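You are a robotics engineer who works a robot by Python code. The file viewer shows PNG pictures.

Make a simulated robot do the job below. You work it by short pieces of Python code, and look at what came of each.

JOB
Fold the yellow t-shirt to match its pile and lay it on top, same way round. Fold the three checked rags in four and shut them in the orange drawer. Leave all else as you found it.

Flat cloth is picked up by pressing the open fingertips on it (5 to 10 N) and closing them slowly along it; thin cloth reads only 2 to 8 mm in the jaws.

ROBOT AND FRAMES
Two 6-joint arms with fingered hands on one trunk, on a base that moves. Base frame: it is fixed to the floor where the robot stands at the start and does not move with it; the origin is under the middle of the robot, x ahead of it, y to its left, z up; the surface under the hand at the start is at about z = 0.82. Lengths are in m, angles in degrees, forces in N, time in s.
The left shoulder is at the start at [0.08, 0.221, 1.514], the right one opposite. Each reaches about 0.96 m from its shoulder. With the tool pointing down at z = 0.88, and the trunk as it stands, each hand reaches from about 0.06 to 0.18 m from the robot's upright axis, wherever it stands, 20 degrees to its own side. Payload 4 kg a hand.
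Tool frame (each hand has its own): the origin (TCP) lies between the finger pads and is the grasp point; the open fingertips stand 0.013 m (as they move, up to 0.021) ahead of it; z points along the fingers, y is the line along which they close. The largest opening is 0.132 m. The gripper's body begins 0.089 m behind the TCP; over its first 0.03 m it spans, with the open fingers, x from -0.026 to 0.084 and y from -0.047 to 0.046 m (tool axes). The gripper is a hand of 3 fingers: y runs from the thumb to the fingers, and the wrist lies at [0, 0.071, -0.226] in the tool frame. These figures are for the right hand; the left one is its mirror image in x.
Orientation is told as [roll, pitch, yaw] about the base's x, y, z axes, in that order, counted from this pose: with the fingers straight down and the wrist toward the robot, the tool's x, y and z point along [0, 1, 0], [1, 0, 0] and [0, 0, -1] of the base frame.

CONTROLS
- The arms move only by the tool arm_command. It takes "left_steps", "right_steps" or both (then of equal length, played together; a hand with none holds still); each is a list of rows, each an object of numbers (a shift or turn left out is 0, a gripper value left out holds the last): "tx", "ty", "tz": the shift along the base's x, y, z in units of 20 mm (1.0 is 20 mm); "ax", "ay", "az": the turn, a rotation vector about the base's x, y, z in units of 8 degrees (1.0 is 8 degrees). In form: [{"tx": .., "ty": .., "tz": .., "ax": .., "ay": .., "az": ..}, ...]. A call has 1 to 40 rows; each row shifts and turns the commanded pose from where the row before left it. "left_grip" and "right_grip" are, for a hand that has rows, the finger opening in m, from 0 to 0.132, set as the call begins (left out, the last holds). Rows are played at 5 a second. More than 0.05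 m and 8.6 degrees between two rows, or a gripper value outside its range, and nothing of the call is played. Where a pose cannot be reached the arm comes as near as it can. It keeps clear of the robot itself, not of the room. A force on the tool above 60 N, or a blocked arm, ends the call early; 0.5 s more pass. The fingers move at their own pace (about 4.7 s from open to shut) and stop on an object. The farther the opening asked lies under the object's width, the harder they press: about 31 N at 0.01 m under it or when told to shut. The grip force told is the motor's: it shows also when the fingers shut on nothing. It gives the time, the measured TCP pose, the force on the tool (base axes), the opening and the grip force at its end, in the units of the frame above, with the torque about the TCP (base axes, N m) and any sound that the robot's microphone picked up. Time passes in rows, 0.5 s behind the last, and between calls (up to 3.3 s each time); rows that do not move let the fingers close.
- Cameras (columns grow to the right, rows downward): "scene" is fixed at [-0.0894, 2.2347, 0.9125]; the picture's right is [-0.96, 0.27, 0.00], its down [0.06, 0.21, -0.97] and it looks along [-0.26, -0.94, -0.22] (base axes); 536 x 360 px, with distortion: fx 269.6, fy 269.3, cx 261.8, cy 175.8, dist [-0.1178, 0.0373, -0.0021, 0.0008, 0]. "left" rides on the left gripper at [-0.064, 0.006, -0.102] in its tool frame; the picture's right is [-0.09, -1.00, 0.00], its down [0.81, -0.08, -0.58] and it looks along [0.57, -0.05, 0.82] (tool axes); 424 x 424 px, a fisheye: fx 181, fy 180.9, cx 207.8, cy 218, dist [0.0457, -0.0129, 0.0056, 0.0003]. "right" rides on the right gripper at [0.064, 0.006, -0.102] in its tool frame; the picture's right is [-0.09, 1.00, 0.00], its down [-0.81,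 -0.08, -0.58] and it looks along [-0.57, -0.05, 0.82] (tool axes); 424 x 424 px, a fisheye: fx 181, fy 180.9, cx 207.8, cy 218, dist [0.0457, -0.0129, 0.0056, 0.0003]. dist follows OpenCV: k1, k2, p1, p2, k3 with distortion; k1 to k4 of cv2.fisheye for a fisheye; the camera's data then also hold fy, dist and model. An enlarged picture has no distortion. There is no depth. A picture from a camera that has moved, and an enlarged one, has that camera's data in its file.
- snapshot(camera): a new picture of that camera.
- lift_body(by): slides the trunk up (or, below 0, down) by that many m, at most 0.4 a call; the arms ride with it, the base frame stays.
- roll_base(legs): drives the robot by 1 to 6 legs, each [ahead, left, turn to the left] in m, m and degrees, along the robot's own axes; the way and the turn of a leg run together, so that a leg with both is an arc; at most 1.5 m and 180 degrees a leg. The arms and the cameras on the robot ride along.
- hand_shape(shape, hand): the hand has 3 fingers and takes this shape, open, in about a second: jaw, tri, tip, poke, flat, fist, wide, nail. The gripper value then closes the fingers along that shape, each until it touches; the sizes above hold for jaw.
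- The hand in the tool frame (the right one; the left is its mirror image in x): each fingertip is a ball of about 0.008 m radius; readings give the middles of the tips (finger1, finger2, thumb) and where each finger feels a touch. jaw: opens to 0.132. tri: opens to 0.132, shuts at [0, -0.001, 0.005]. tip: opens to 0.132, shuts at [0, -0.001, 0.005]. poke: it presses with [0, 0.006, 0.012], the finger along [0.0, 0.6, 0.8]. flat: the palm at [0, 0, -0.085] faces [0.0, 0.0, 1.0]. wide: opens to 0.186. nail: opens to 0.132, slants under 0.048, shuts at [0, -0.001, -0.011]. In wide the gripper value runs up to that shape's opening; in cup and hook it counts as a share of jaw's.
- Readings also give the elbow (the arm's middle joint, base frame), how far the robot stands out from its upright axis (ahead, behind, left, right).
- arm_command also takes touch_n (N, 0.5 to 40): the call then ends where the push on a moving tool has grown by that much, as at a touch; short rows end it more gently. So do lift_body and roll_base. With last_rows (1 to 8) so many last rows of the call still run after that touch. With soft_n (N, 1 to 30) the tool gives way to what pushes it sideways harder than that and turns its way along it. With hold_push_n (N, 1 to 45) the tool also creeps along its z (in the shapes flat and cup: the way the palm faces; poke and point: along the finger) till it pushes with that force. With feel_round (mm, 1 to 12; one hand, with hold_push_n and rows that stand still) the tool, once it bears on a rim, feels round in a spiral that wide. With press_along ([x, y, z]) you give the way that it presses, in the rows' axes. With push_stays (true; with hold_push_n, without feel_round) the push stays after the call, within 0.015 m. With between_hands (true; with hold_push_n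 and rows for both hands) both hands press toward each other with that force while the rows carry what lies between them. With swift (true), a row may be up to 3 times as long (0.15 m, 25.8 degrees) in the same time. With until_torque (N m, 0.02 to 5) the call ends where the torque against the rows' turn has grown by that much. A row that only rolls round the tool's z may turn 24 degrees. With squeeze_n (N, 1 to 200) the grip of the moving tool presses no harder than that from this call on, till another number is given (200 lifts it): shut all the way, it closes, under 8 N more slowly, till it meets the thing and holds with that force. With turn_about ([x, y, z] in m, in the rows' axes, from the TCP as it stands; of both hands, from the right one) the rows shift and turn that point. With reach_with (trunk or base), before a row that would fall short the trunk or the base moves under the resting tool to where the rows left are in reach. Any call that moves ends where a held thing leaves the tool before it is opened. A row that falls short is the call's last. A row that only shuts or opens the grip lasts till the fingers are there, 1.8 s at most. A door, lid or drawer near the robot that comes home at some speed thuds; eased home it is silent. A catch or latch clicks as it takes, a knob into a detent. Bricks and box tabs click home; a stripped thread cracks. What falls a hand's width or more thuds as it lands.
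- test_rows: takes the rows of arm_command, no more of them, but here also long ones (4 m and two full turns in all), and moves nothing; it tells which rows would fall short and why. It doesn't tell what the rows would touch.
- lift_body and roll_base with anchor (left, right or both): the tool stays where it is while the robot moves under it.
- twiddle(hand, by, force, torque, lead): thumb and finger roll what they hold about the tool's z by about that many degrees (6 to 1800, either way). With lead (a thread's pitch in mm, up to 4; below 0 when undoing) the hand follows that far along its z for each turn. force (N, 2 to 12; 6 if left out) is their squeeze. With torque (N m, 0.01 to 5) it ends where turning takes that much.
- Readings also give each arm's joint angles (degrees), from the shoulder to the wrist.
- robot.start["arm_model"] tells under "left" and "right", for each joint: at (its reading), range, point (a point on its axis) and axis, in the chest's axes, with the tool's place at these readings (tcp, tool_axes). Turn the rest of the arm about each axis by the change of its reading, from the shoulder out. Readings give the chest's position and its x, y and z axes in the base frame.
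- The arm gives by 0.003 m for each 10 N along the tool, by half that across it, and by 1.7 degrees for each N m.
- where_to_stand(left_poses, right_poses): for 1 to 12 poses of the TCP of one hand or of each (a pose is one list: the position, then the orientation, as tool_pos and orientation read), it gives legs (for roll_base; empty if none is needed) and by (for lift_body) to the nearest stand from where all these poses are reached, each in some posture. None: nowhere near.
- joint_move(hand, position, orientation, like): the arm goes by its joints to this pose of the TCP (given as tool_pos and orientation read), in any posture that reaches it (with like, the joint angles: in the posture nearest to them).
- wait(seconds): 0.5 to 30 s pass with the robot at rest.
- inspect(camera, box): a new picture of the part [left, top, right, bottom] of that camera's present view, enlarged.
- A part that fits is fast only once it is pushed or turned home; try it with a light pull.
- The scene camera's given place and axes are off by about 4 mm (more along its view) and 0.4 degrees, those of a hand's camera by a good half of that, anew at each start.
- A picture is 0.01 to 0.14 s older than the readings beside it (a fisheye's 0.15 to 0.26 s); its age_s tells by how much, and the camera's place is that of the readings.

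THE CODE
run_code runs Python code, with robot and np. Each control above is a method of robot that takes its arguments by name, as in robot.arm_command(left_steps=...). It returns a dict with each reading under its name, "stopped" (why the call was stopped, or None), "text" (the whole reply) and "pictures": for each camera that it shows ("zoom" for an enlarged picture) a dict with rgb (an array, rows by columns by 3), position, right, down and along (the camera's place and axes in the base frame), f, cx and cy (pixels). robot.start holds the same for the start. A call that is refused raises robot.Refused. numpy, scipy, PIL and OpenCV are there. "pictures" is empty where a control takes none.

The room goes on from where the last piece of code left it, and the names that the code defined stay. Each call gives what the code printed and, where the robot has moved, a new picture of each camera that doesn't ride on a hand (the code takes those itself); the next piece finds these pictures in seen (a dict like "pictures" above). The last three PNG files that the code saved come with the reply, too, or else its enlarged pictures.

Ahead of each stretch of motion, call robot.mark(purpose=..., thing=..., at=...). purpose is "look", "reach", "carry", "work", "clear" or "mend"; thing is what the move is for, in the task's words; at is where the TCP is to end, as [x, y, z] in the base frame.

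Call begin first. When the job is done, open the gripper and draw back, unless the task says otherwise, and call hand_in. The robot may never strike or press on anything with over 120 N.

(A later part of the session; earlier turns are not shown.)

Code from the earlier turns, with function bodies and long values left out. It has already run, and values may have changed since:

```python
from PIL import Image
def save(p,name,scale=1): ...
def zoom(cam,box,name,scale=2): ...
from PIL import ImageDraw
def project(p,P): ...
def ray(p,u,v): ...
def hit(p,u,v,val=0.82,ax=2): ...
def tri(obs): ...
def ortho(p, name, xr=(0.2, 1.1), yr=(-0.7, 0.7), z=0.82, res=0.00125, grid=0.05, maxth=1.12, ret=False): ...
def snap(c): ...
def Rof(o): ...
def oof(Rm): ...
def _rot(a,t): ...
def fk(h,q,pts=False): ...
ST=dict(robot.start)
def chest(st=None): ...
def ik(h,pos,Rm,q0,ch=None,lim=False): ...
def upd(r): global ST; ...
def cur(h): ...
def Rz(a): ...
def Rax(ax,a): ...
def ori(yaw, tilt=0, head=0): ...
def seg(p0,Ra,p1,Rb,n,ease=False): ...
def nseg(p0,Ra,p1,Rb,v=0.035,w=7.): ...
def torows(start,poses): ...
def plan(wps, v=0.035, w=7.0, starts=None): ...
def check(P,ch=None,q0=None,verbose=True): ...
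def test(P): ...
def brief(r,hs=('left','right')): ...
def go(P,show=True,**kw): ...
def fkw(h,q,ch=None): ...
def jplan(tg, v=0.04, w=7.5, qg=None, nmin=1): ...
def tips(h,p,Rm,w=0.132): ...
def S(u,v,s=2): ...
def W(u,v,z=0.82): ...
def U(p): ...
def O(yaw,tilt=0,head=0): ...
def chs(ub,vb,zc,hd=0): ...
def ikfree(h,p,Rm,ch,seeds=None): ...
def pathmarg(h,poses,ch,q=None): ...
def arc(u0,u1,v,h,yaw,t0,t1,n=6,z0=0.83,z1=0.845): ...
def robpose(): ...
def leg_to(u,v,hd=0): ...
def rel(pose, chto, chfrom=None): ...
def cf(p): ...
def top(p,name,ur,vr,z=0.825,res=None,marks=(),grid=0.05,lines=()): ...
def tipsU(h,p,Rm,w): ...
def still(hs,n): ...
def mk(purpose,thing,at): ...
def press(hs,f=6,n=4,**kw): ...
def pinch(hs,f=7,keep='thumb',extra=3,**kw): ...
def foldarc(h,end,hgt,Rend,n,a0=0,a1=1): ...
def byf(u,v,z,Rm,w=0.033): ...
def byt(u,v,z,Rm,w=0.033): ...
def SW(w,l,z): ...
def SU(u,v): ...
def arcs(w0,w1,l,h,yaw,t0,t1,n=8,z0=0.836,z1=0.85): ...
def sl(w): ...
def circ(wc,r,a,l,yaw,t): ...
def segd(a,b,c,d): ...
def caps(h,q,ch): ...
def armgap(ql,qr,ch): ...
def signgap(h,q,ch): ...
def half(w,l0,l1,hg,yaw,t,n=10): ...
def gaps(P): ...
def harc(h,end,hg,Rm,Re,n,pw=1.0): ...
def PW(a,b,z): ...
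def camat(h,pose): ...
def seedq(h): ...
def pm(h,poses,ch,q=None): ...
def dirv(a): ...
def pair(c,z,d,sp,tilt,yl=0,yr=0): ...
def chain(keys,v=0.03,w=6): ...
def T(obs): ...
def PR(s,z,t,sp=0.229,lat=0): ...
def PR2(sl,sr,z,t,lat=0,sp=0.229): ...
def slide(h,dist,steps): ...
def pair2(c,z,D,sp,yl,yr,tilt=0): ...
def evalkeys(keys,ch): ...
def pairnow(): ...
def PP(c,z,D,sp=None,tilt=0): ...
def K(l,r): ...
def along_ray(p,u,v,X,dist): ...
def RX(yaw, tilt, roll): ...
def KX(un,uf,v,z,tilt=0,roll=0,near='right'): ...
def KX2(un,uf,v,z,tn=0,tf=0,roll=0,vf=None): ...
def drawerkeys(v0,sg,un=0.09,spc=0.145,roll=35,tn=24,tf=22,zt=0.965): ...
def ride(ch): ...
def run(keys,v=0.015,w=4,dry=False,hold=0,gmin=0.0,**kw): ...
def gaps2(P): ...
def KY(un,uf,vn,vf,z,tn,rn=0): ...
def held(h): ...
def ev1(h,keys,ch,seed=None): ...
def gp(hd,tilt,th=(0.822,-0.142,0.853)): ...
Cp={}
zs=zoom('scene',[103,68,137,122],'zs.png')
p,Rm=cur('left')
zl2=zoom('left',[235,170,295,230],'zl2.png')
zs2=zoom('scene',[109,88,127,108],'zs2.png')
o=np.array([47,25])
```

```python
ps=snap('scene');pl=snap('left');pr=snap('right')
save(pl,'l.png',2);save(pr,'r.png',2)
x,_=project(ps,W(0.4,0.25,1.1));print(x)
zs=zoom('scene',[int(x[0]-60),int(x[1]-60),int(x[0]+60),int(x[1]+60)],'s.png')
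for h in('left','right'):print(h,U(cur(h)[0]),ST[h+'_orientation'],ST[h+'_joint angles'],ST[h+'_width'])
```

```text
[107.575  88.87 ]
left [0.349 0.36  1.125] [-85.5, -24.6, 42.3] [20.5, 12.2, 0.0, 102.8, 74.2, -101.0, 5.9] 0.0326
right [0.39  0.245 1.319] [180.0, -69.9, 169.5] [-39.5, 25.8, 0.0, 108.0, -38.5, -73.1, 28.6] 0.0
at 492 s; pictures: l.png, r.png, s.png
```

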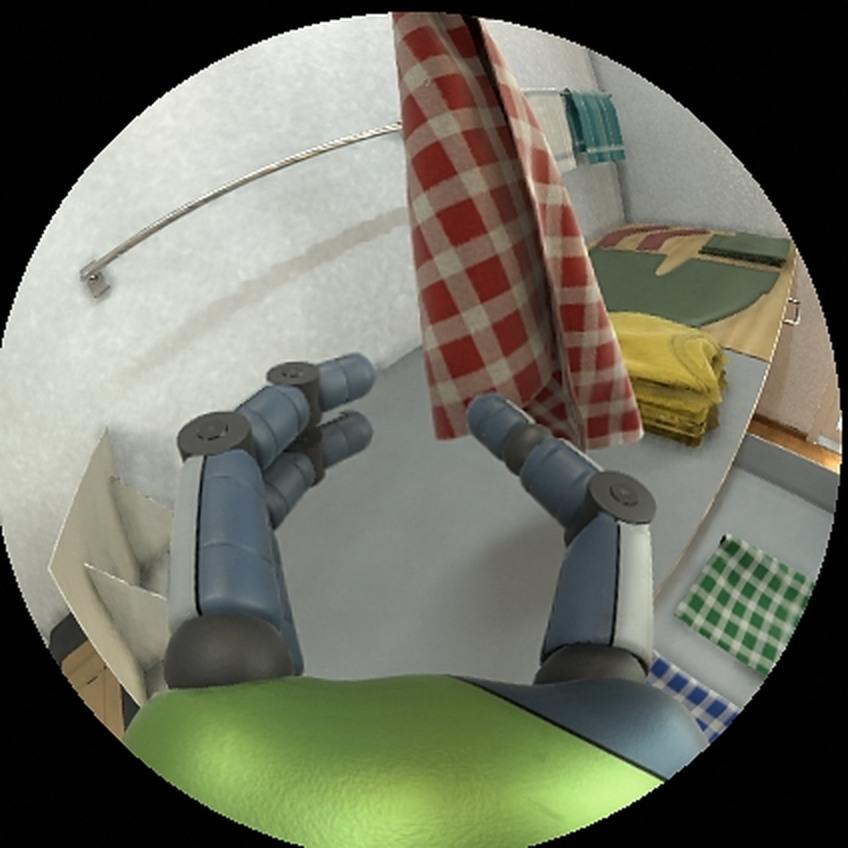

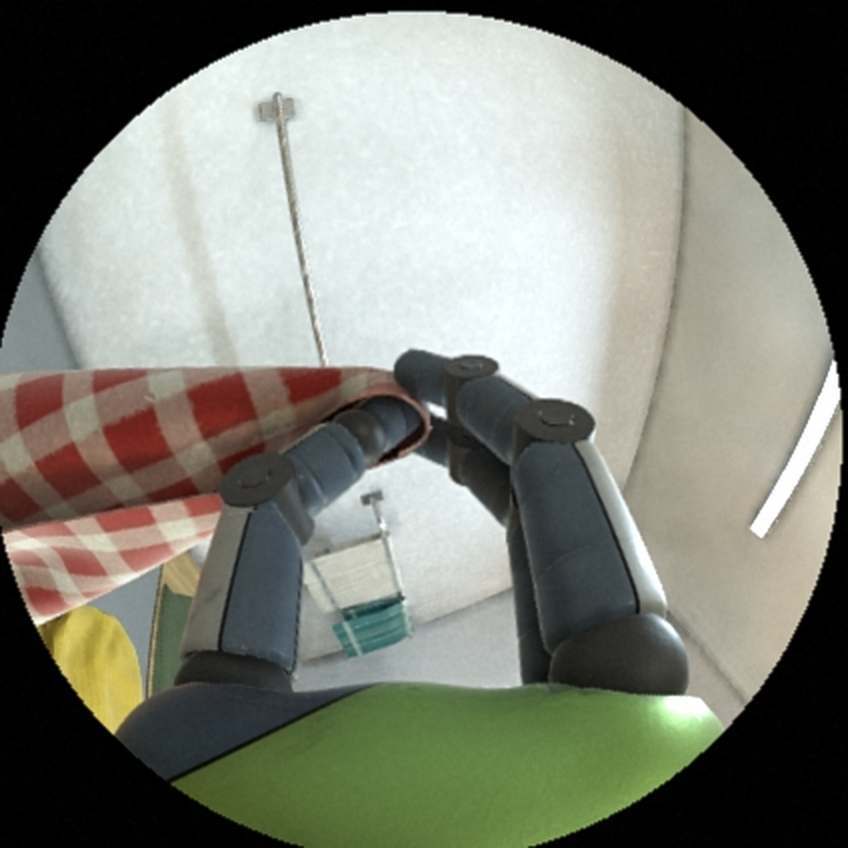

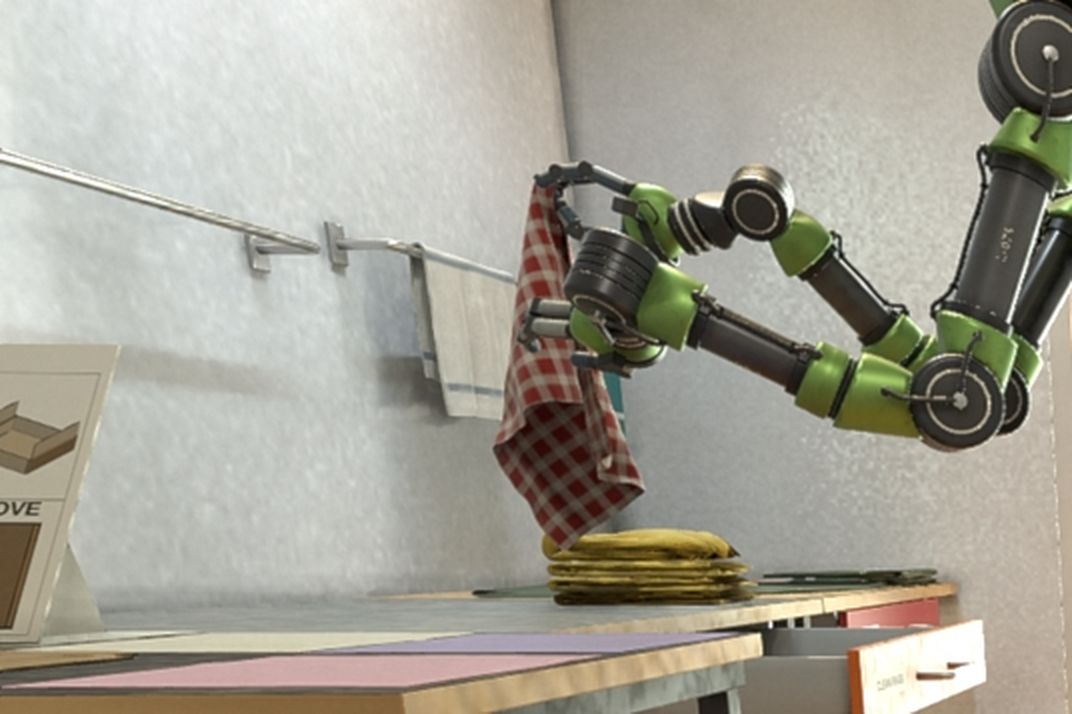

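```python
x,_=project(ps,W(0.41,0.25,1.03));print(x)
zs=zoom('scene',[int(x[0]-24),int(x[1]-24),int(x[0]+24),int(x[1]+24)],'s.png',2)
zl=zoom('left',[200,100,340,240],'l.png',2)
print(zs['rgb'].shape,zl['rgb'].shape)
```

```text
[107.1    99.333]
(357, 536, 3) (424, 424, 3)
at 492 s; pictures: s.png, l.png
```

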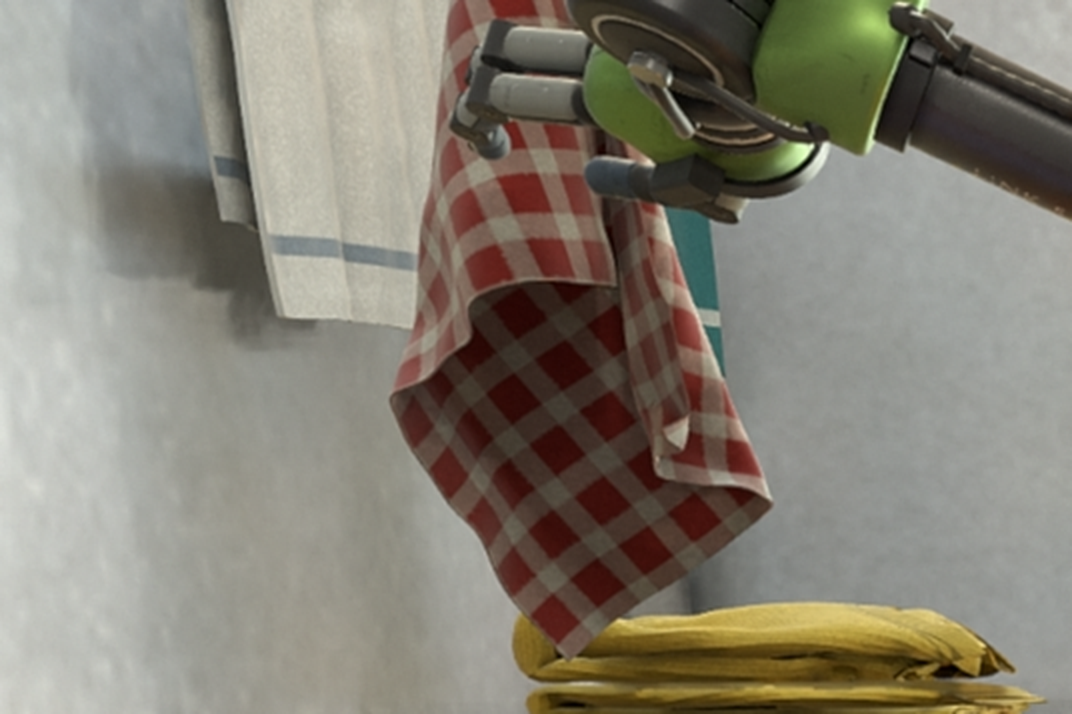

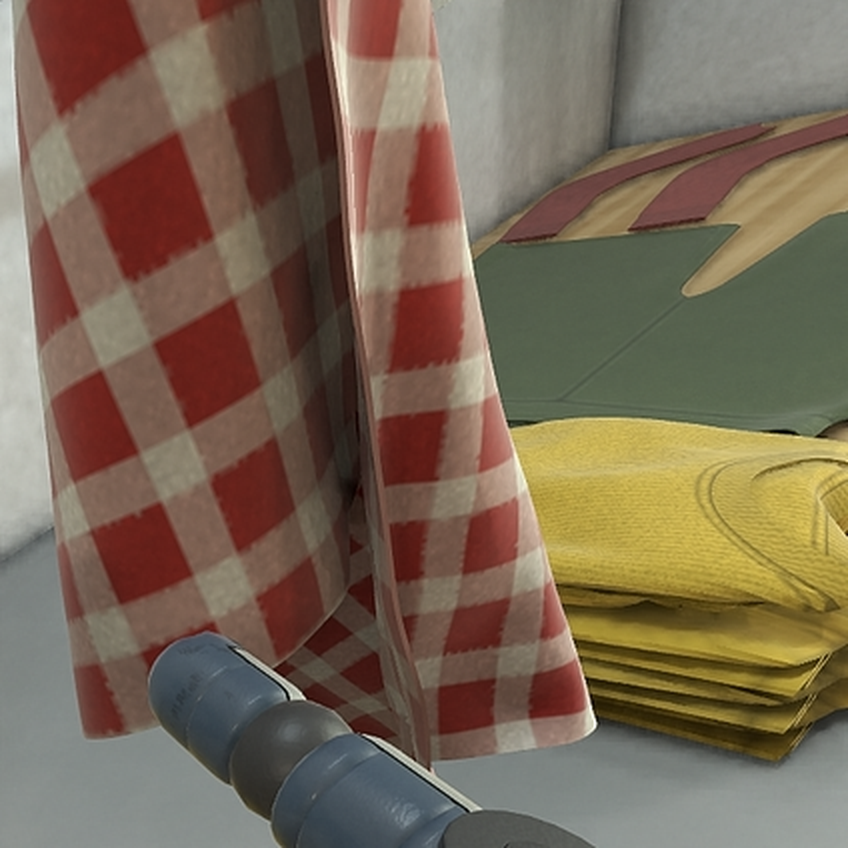

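```python
print('C1',T([(zs,616,287),(zl,348,590)]))
print('rightfold',T([(zs,772,502),(zl,595,732)]))
print('C3',T([(zs,658,472),(zl,432,772)]))
print('leftsil',T([(zs,470,310),(zl,85,738)]),T([(zs,391,397),(zl,85,738)]))
for t in ST['left_fingertips']:
    print(U(t),project(zs,t)[0]*2+0.5,project(zl,t)[0]*2+0.5)
print(U(zl['position']),U(zs['position']))
# epipolar line of C1 into left zoom
I=Image.open('l.png');D=ImageDraw.Draw(I)
for (a,b),col in [((616,287),(255,255,0)),((530,281),(0,255,255)),((470,310),(0,255,0)),((391,397),(255,0,255)),((772,502),(0,0,255)),((658,472),(255,255,255))]:
    pts=[]
    for v in np.arange(0.12,0.34,0.01):
        P=hit(cf(zs),*S(a,b),v,1);x=project(zl,W(*P))[0]*2+0.5
        D.ellipse([x[0]-2,x[1]-2,x[0]+2,x[1]+2],fill=col)
        if round(v*100)%2==0:D.text((x[0]+3,x[1]-10),'%.2f'%v,fill=col)
I.save('l2.png')
```

```text
C1 (array([0.373, 0.256, 1.069]), array([0.004, 0.004]))
rightfold (array([0.346, 0.177, 0.97 ]), array([0.003, 0.003]))
C3 (array([0.372, 0.231, 0.982]), array([0.001, 0.001]))
leftsil (array([0.408, 0.326, 1.054]), array([0.004, 0.004])) (array([0.456, 0.305, 1.014]), array([0.001, 0.001]))
[-0.017  0.021  0.005] [1674.659 2123.398] [1090.686 1669.088]
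[0.007 0.027 0.005] [1633.917 2127.464] [1043.174 1638.813]
[ 0.005 -0.024  0.005] [1654.098 2096.039] [1069.489 1585.208]
[0.257 0.399 1.193] [-0.51   2.177  0.912]
at 492 s; pictures: l2.png
```

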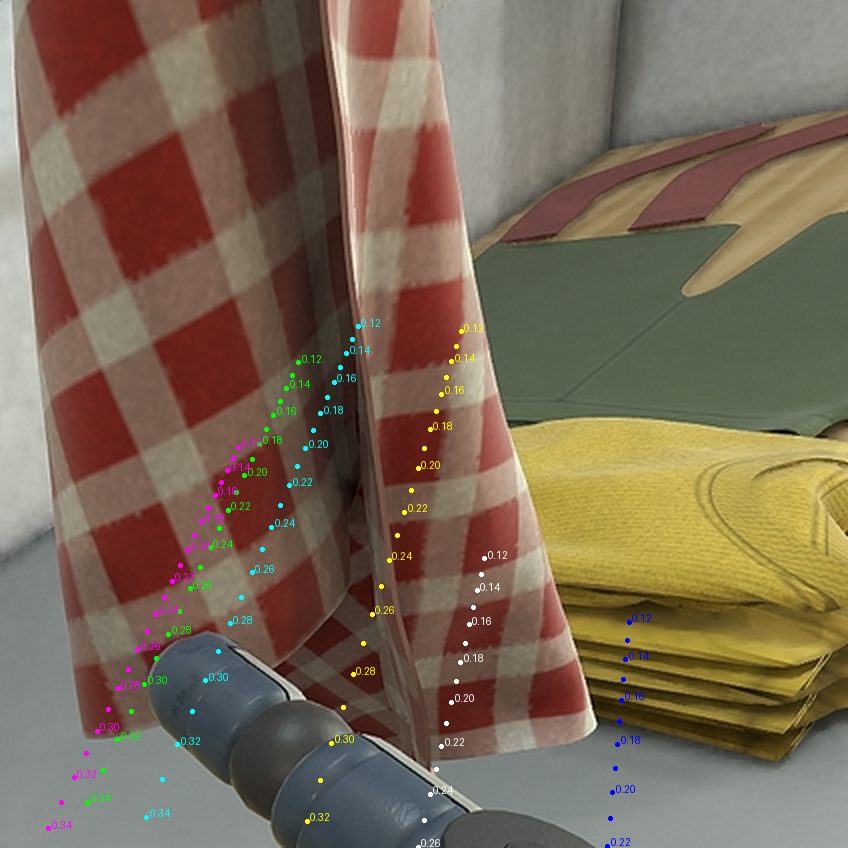

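```python
p,Rm=cur('left')
for t in ST['left_fingertips']:
    P=p+Rm@np.array(t);print(U(P),project(zs,P)[0]*2+0.5)
keys=[K(((0.325,0.375,1.08),O(45,82,-25)),((0.46,0.225,1.265),O(0,106))),
      K(((0.30,0.365,1.04),O(60,78,-17)),((0.465,0.222,1.235),O(0,105))),
      K(((0.28,0.35,1.00),O(72,74,-10)),((0.43,0.23,1.20),O(0,103))),
      K(((0.255,0.32,0.965),O(82,70,-4)),((0.355,0.245,1.165),O(0,100)))]
run(keys,v=0.018,w=5,dry=True)
```

```text
[0.364 0.37  1.146] [481.049  81.862]
[0.369 0.38  1.124] [464.314 129.79 ]
[0.34  0.34  1.114] [580.346 165.465]
left n 17 min margin 15 at 0 end q [  5. -18.   0. 113.  64. -56.  30.] elbow end [-0.216  0.424  1.052] elbow zmin 1.04
right n 17 min margin 41 at 0 end q [-42.  15.   0. 103. -38. -71.  39.] elbow end [-0.108  0.051  1.068] elbow zmin 1.07
arm gap min 0.058 at 16, sign gap min 0.342
NOT RUN 0.057926006437502946 every row is in reach
left fingertips at the last pose, as now bent (base frame): [[0.326, 0.286, 0.977], [0.319, 0.291, 0.955], [0.307, 0.241, 0.963]]
right fingertips at the last pose, as now bent (base frame): [[0.403, 0.184, 1.17], [0.396, 0.161, 1.168], [0.399, 0.173, 1.162]]
at 492 s; pictures: scene
```

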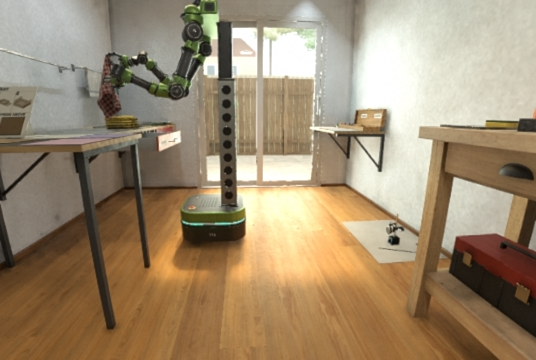

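```python
mk('reach','red checked rag',W(0.255,0.32,0.965))
r=run(keys,v=0.016,w=5,hold=3)
ps=snap('scene');pl=snap('left');pr=snap('right')
save(pl,'l.png',2);save(pr,'r.png',2)
x,_=project(ps,W(0.38,0.27,0.97));print(x)
zs=zoom('scene',[int(x[0]-30),int(x[1]-30),int(x[0]+30),int(x[1]+30)],'s.png')
```

```text
left n 23 min margin 15 at 0 end q [  5. -18.   0. 113.  64. -56.  30.] elbow end [-0.216  0.424  1.052] elbow zmin 1.04
right n 23 min margin 41 at 0 end q [-42.  15.   0. 103. -38. -71.  39.] elbow end [-0.108  0.051  1.068] elbow zmin 1.07
arm gap min 0.058 at 19, sign gap min 0.342
t 496.5 stopped: None
  left [0.3112, 0.2656, 0.9662] [-69.8, -4.0, 73.8] F [0.3, 0.2, 0.7] w 0.0326 g 0.1 q [4.2, -18.2, 0.0, 114.0, 63.5, -55.3, 30.8]
  right [0.3953, 0.1731, 1.1653] [-179.6, -79.8, 168.3] F [1.7, -2.6, 1.1] w 0.0 g 31.2 q [-42.4, 14.4, 0.0, 103.9, -38.8, -71.1, 39.4]
  | left_mean force: [0.0, -0.21, 0.91]
  | right_mean force: [1.8, -2.2, 1.18]
[110.825 108.018]
at 498 s; pictures: scene, l.png, r.png, s.png
```

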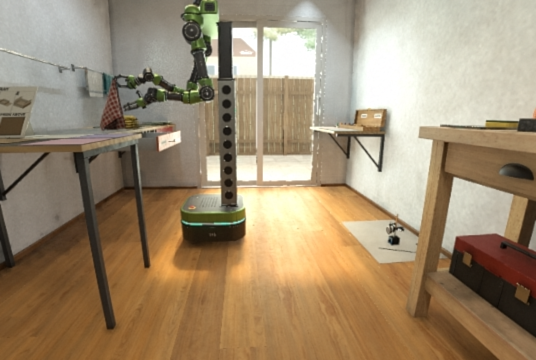

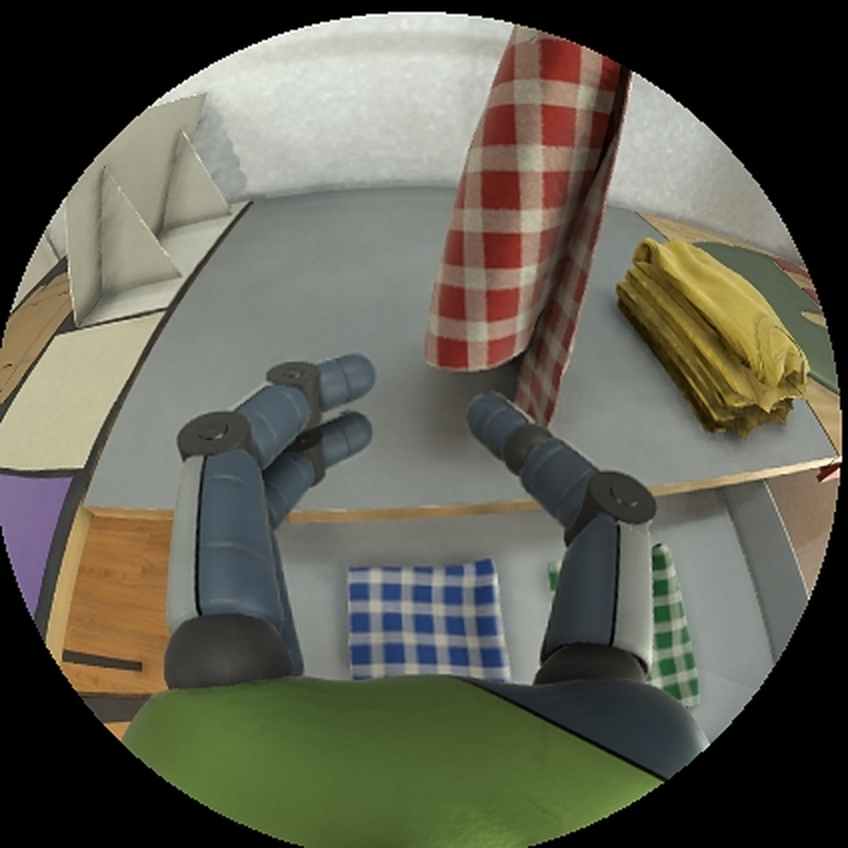

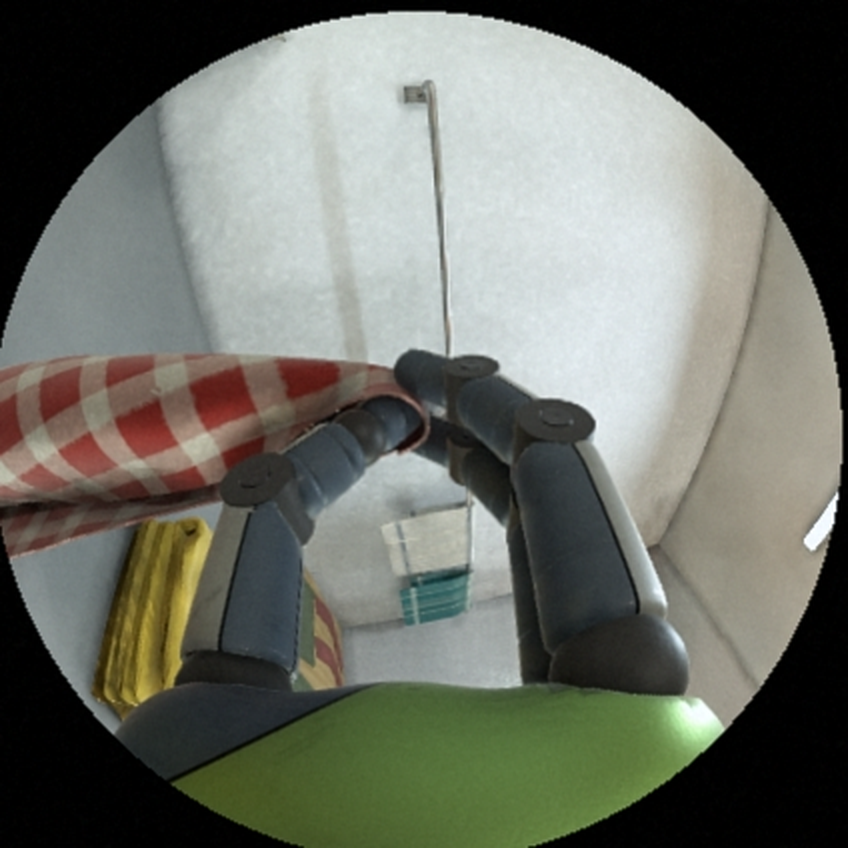

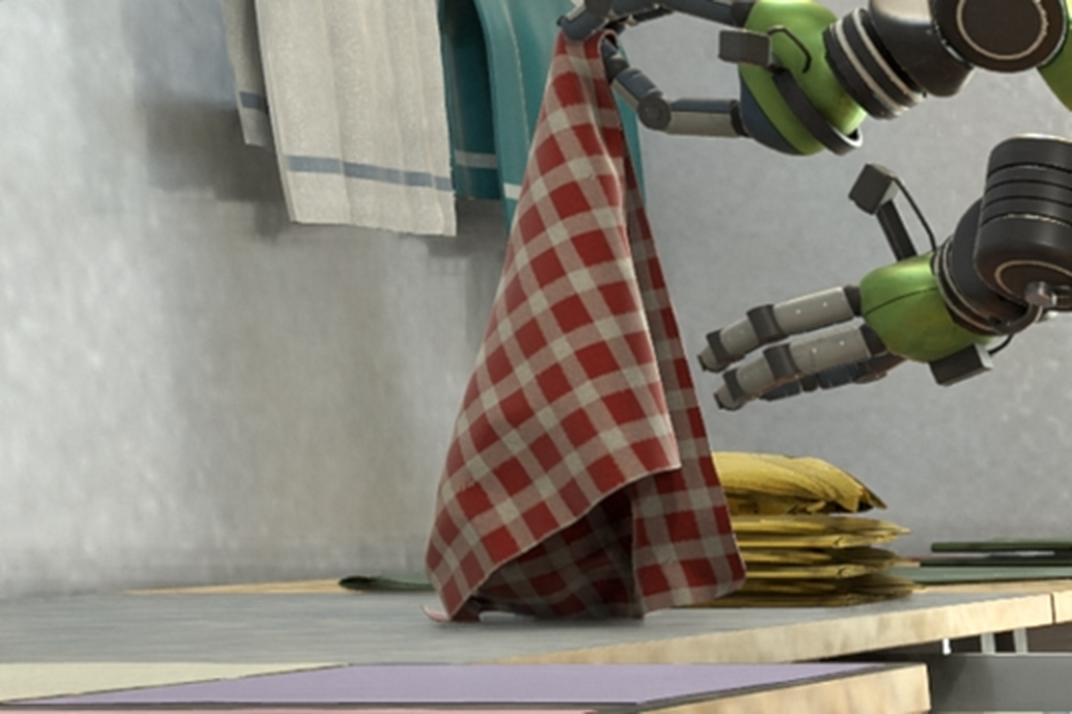

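```python
zl=zoom('left',[200,110,310,220],'l.png',2)
x,_=project(ps,W(0.34,0.27,0.91));print(x)
zs=zoom('scene',[int(x[0]-16),int(x[1]-16),int(x[0]+16),int(x[1]+16)],'s.png')
p,Rm=cur('left')
for t in ST['left_fingertips']:
    P=p+Rm@np.array(t);print(U(P),project(zs,P)[0]*2+0.5)
```

```text
[117.322 116.741]
[0.266 0.342 0.978] [663.151 149.854]
[0.259 0.345 0.955] [693.601 226.15 ]
[0.257 0.295 0.962] [764.975 206.304]
at 500 s; pictures: l.png, s.png
```

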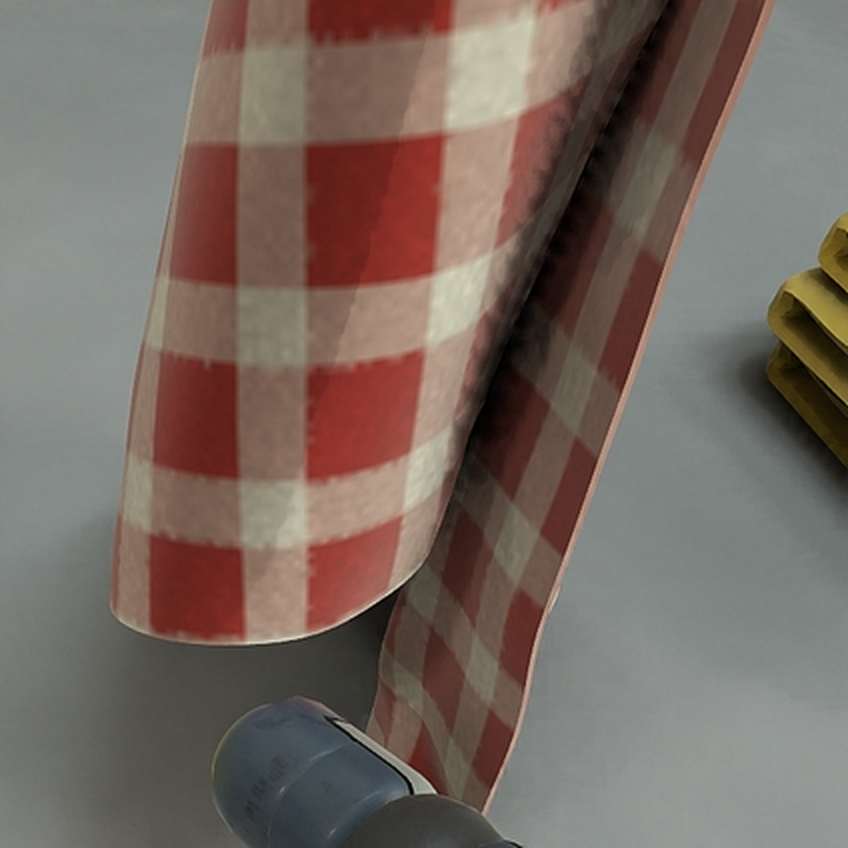

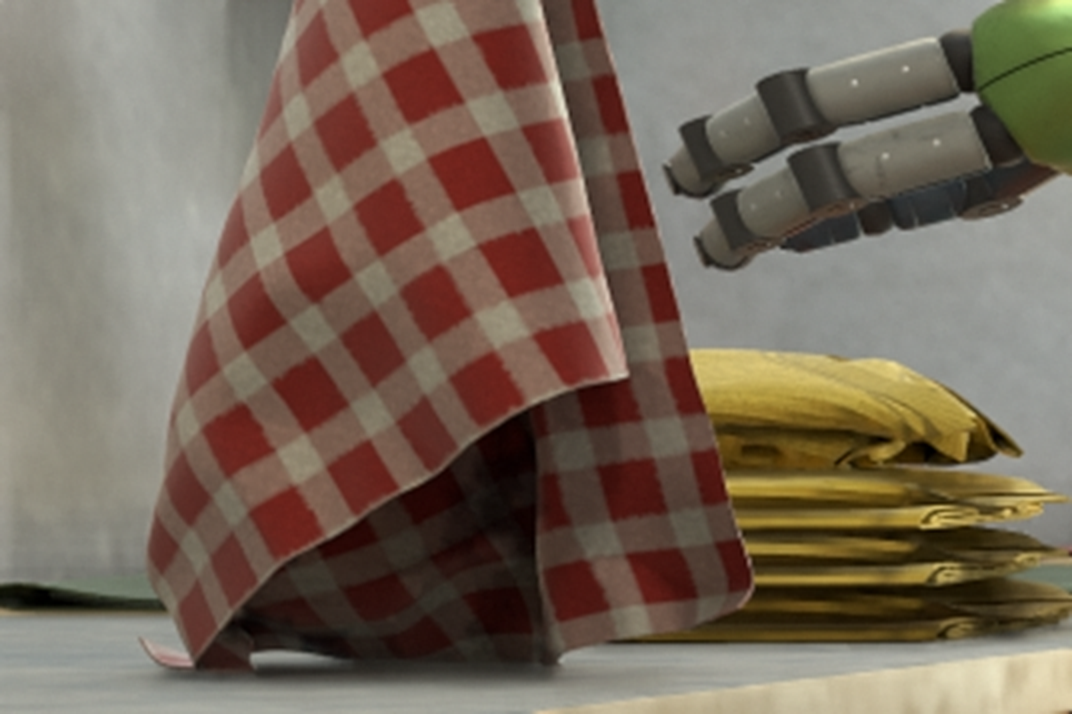

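```python
def shifted(p,dx,dy):
    q=dict(p);q['cx']=p['cx']+dx/2;q['cy']=p['cy']+dy/2;return q
zc=shifted(zs,29,21)
print('C1',T([(zc,626,376),(zl,424,565)]))
print('leftsil',T([(zc,470,440),(zl,112,608)]),T([(zc,430,470),(zl,112,608)]),T([(zc,500,418),(zl,112,608)]))
I=Image.open('l.png');D=ImageDraw.Draw(I)
for (a,b),col in [((626,376),(255,255,0)),((575,385),(0,255,255)),((530,403),(0,255,0)),((470,440),(255,0,255)),((380,500),(255,128,0)),((750,590),(0,0,255)),((548,660),(255,255,255))]:
    for v in np.arange(0.16,0.34,0.01):
        P=hit(cf(zc),*S(a,b),v,1);x=project(zl,W(*P))[0]*2+0.5
        D.ellipse([x[0]-2,x[1]-2,x[0]+2,x[1]+2],fill=col)
        if round(v*100)%2==0:D.text((x[0]+3,x[1]-10),'%.2f/%.3f/%.3f'%(v,P[0],P[2]),fill=col)
I.save('l2.png')
zr=zoom('right',[0,160,130,290],'r.png',2)
```

```text
C1 (array([0.337, 0.242, 0.918]), array([0.001, 0.001]))
leftsil (array([0.358, 0.3  , 0.895]), array([0.003, 0.003])) (array([0.371, 0.299, 0.885]), array([0.005, 0.005])) (array([0.349, 0.301, 0.903]), array([0.002, 0.002]))
at 500 s; pictures: l2.png, r.png
```

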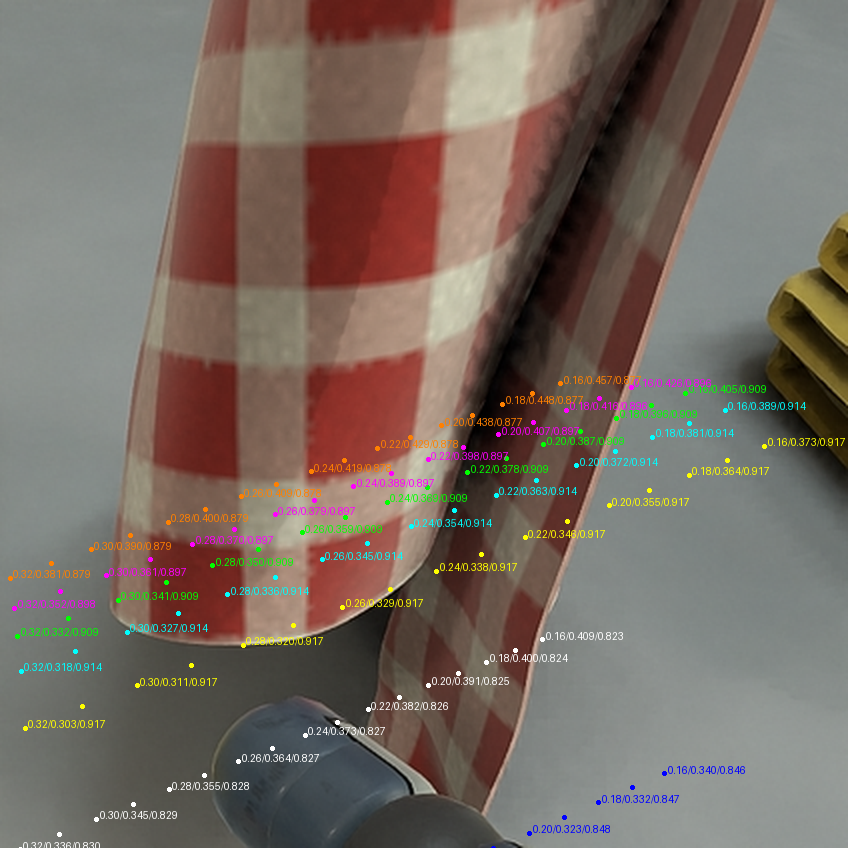

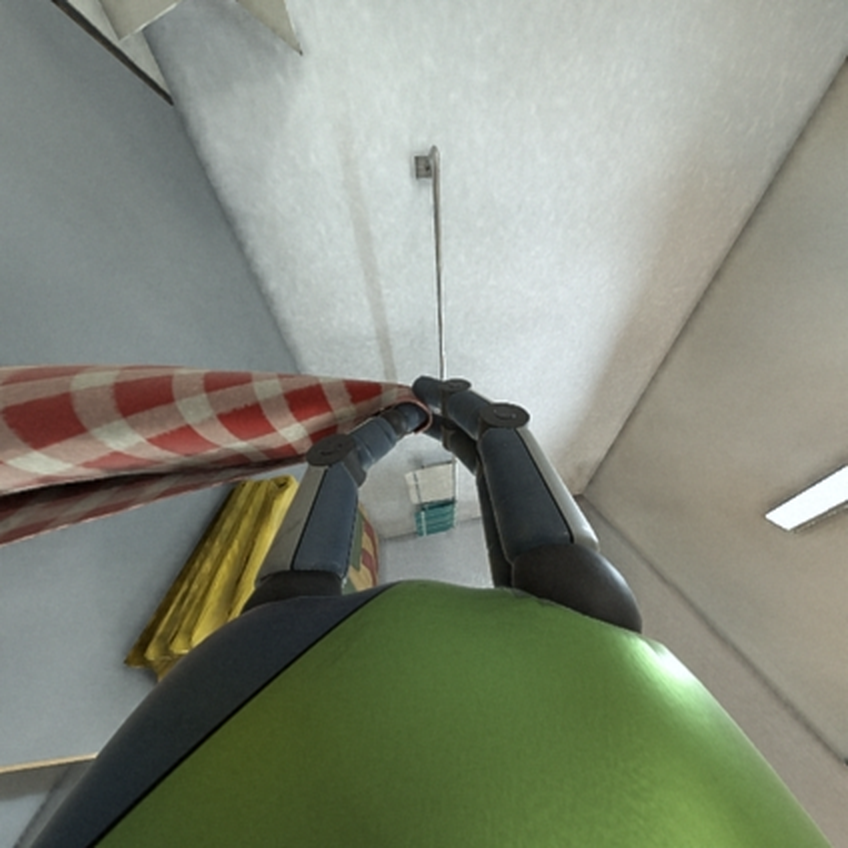

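```python
keys=[K(((0.225,0.345,0.935),O(86,70,-2)),((0.325,0.275,1.14),O(-7,99,-7))),
      K(((0.205,0.35,0.905),O(90,68,2)),((0.29,0.305,1.11),O(-15,98,-15)))]
run(keys,v=0.012,w=4,dry=True)
```

```text
left n 10 min margin 34 at 0 end q [  8. -25.   0. 109.  71. -49.  21.] elbow end [-0.263  0.421  1.065] elbow zmin 1.05
right n 10 min margin 30 at 9 end q [-57.  21.   0.  86. -54. -84.  66.] elbow end [-0.103  0.104  1.085] elbow zmin 1.07
arm gap min 0.005 at 9, sign gap min 0.447
NOT RUN 0.005135938695677099 every row is in reach
left fingertips at the last pose, as now bent (base frame): [[0.28, 0.327, 0.915], [0.272, 0.33, 0.893], [0.267, 0.28, 0.903]]
right fingertips at the last pose, as now bent (base frame): [[0.353, 0.253, 1.114], [0.341, 0.232, 1.113], [0.346, 0.243, 1.107]]
at 500 s; pictures: scene
```

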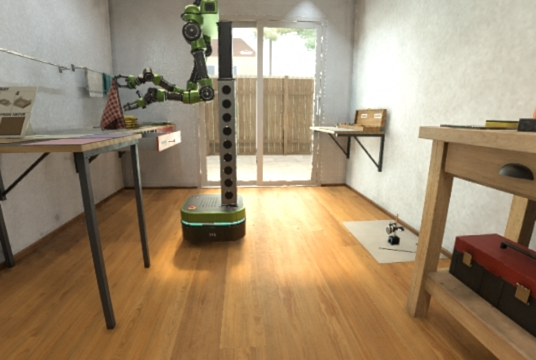

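```python
ch=chest();ql0=np.array(ST['left_joint angles']);qr0=np.array(ST['right_joint angles'])
def gp(l,r):
    k=K(l,r);a,e1,m1=ik('left',*k['left'],ql0,ch);b,e2,m2=ik('right',*k['right'],qr0,ch)
    d=[(segd(x,y,c,dd)-r1-r2,i,j) for i,(x,y,r1) in enumerate(caps('left',a,ch)) for j,(c,dd,r2) in enumerate(caps('right',b,ch))]
    return round(min(d)[0],3),min(d)[1:],int(m1),int(m2),round(e1+e2,4)
for rr in [((0.29,0.305,1.11),O(-15,98,-15)),((0.29,0.30,1.11),O(0,90,0)),((0.29,0.30,1.11),O(0,75,0)),((0.29,0.30,1.11),O(-10,70,-10)),((0.29,0.30,1.11),O(-10,55,-10))]:
    print([gp(l,rr) for l in [((0.205,0.35,0.905),O(90,68,2)),((0.205,0.35,0.895),O(90,80,0)),((0.30,0.30,0.875),O(110,78,20)),((0.30,0.30,0.875),O(90,78,0))]])
```

```text
[(np.float64(0.005), (2, 2), 37, 30, np.float64(0.0001)), (np.float64(0.064), (2, 2), 42, 30, np.float64(0.0001)), (np.float64(0.074), (5, 4), 11, 30, np.float64(0.0002)), (np.float64(0.062), (5, 4), 56, 30, np.float64(0.0001))]
[(np.float64(0.055), (5, 4), 37, 33, np.float64(0.0)), (np.float64(0.088), (5, 4), 42, 33, np.float64(0.0)), (np.float64(0.078), (5, 7), 11, 33, np.float64(0.0001)), (np.float64(0.075), (5, 4), 56, 33, np.float64(0.0))]
[(np.float64(0.077), (5, 4), 37, 17, np.float64(0.0001)), (np.float64(0.111), (5, 4), 42, 17, np.float64(0.0001)), (np.float64(0.093), (5, 7), 11, 17, np.float64(0.0002)), (np.float64(0.091), (5, 7), 56, 17, np.float64(0.0001))]
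[(np.float64(0.081), (5, 4), 37, 9, np.float64(0.0)), (np.float64(0.115), (5, 4), 42, 9, np.float64(0.0)), (np.float64(0.098), (5, 7), 11, 9, np.float64(0.0001)), (np.float64(0.095), (5, 7), 56, 9, np.float64(0.0))]
[(np.float64(0.109), (5, 4), 37, -2, np.float64(0.0)), (np.float64(0.144), (5, 4), 42, -2, np.float64(0.0)), (np.float64(0.107), (5, 7), 11, -2, np.float64(0.0001)), (np.float64(0.104), (5, 7), 56, -2, np.float64(0.0))]
at 500 s; pictures: none, as the robot has not moved
```

```python
keys=[K(((0.225,0.345,0.925),O(86,74,-2)),((0.325,0.272,1.14),O(-4,91,-4))),
      K(((0.205,0.345,0.895),O(90,78,0)),((0.29,0.30,1.11),O(-8,82,-8)))]
mk('reach','red checked rag',W(0.205,0.345,0.895))
r=run(keys,v=0.011,w=4,hold=3,gmin=0.02)
ps=snap('scene');pl=snap('left');pr=snap('right')
save(pl,'l.png',2);save(pr,'r.png',2)
x,_=project(ps,W(0.34,0.27,0.95));print(x)
zs=zoom('scene',[int(x[0]-26),int(x[1]-26),int(x[0]+26),int(x[1]+26)],'s.png')
```

```text
left n 14 min margin 34 at 0 end q [  9. -24.   0. 100.  90. -49.  -3.] elbow end [-0.259  0.419  1.064] elbow zmin 1.05
right n 14 min margin 21 at 10 end q [-53.  21.   0.  98. -36. -94.  51.] elbow end [-0.097  0.094  1.083] elbow zmin 1.07
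arm gap min 0.060 at 0, sign gap min 0.454
t 502.9 stopped: None
  left [0.2658, 0.3003, 0.8946] [-77.8, -0.2, 78.9] F [-0.1, -0.7, 0.7] w 0.0326 g 0.1 q [9.3, -24.9, 0.0, 100.5, 89.9, -49.4, -3.2]
  right [0.3411, 0.2391, 1.1107] [-1.4, -81.9, -17.5] F [1.5, -1.0, 1.1] w 0.0 g 31.3 q [-53.1, 20.1, 0.0, 98.7, -36.1, -94.4, 50.3]
  | left_mean force: [-0.2, -0.6, 1.0]
  | right_mean force: [1.51, -0.78, 1.16]
[116.78  110.842]
at 503 s; pictures: scene, l.png, r.png, s.png
```

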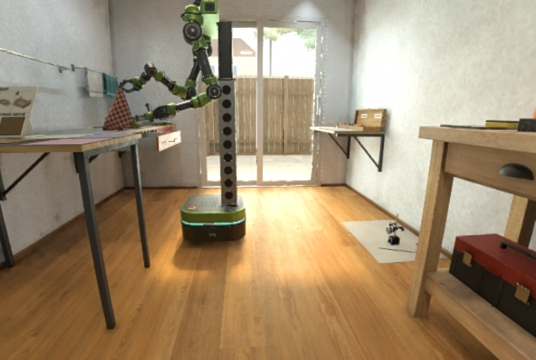

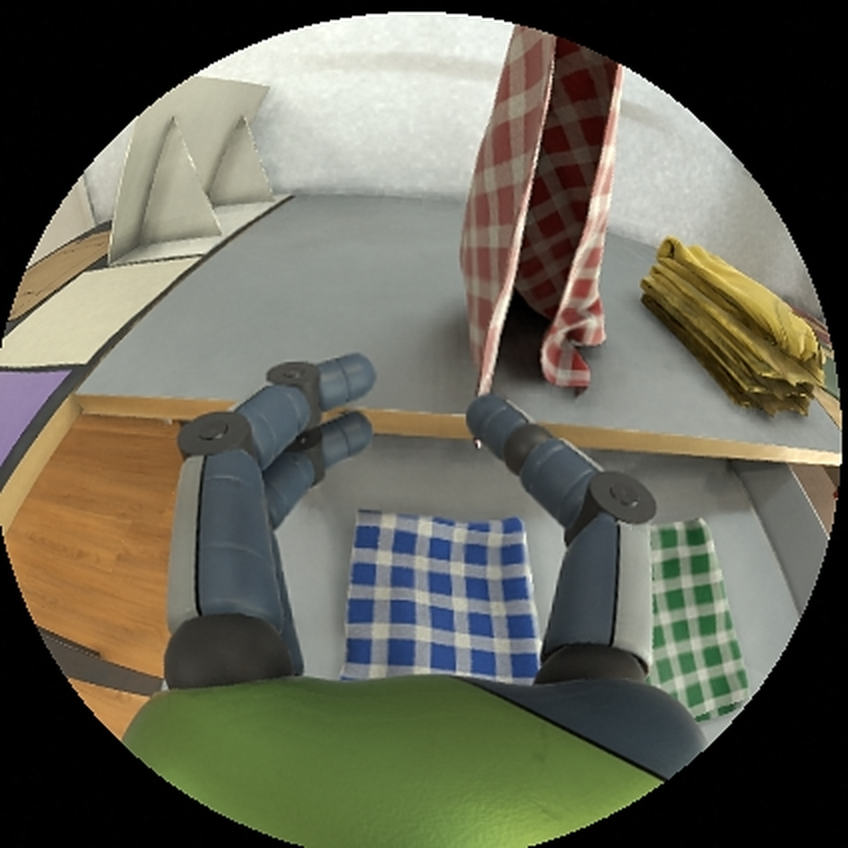

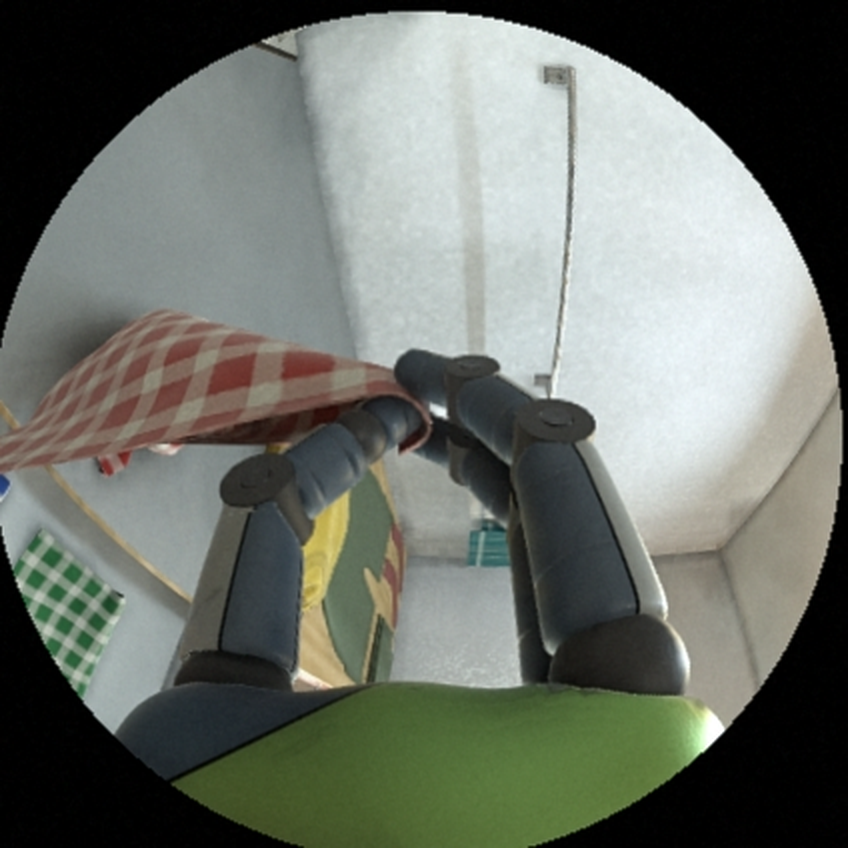

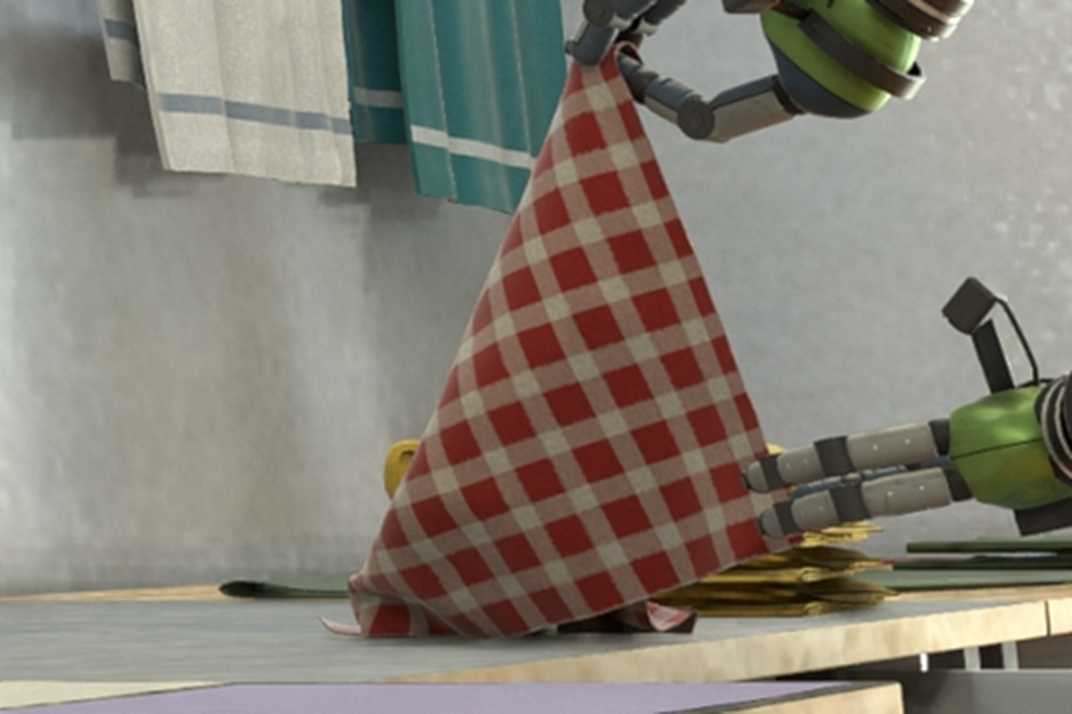

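```python
zl=zoom('left',[205,150,295,240],'l.png',2)
x,_=project(ps,W(0.235,0.315,0.89));print(x)
zs=zoom('scene',[int(x[0]-10),int(x[1]-10),int(x[0]+10),int(x[1]+10)],'s.png')
p,Rm=cur('left')
for t in ST['left_fingertips']:
    P=p+Rm@np.array(t);print(U(P),project(zs,P)[0]*2+0.5,project(zl,P)[0]*2+0.5)
pr=snap('right')
print(ST['left_touch'] if 'left_touch' in ST else [k for k in ST])
```

```text
[129.938 119.479]
[0.212 0.369 0.906] [567.666 306.133] [-284.579  357.809]
[0.207 0.37  0.882] [598.741 411.355] [-286.788  615.048]
[0.209 0.321 0.893] [671.911 360.547] [308.6   552.998]
[None, [0.0154, 0.0394, 0.0154], None]
at 503 s; pictures: l.png, s.png
```

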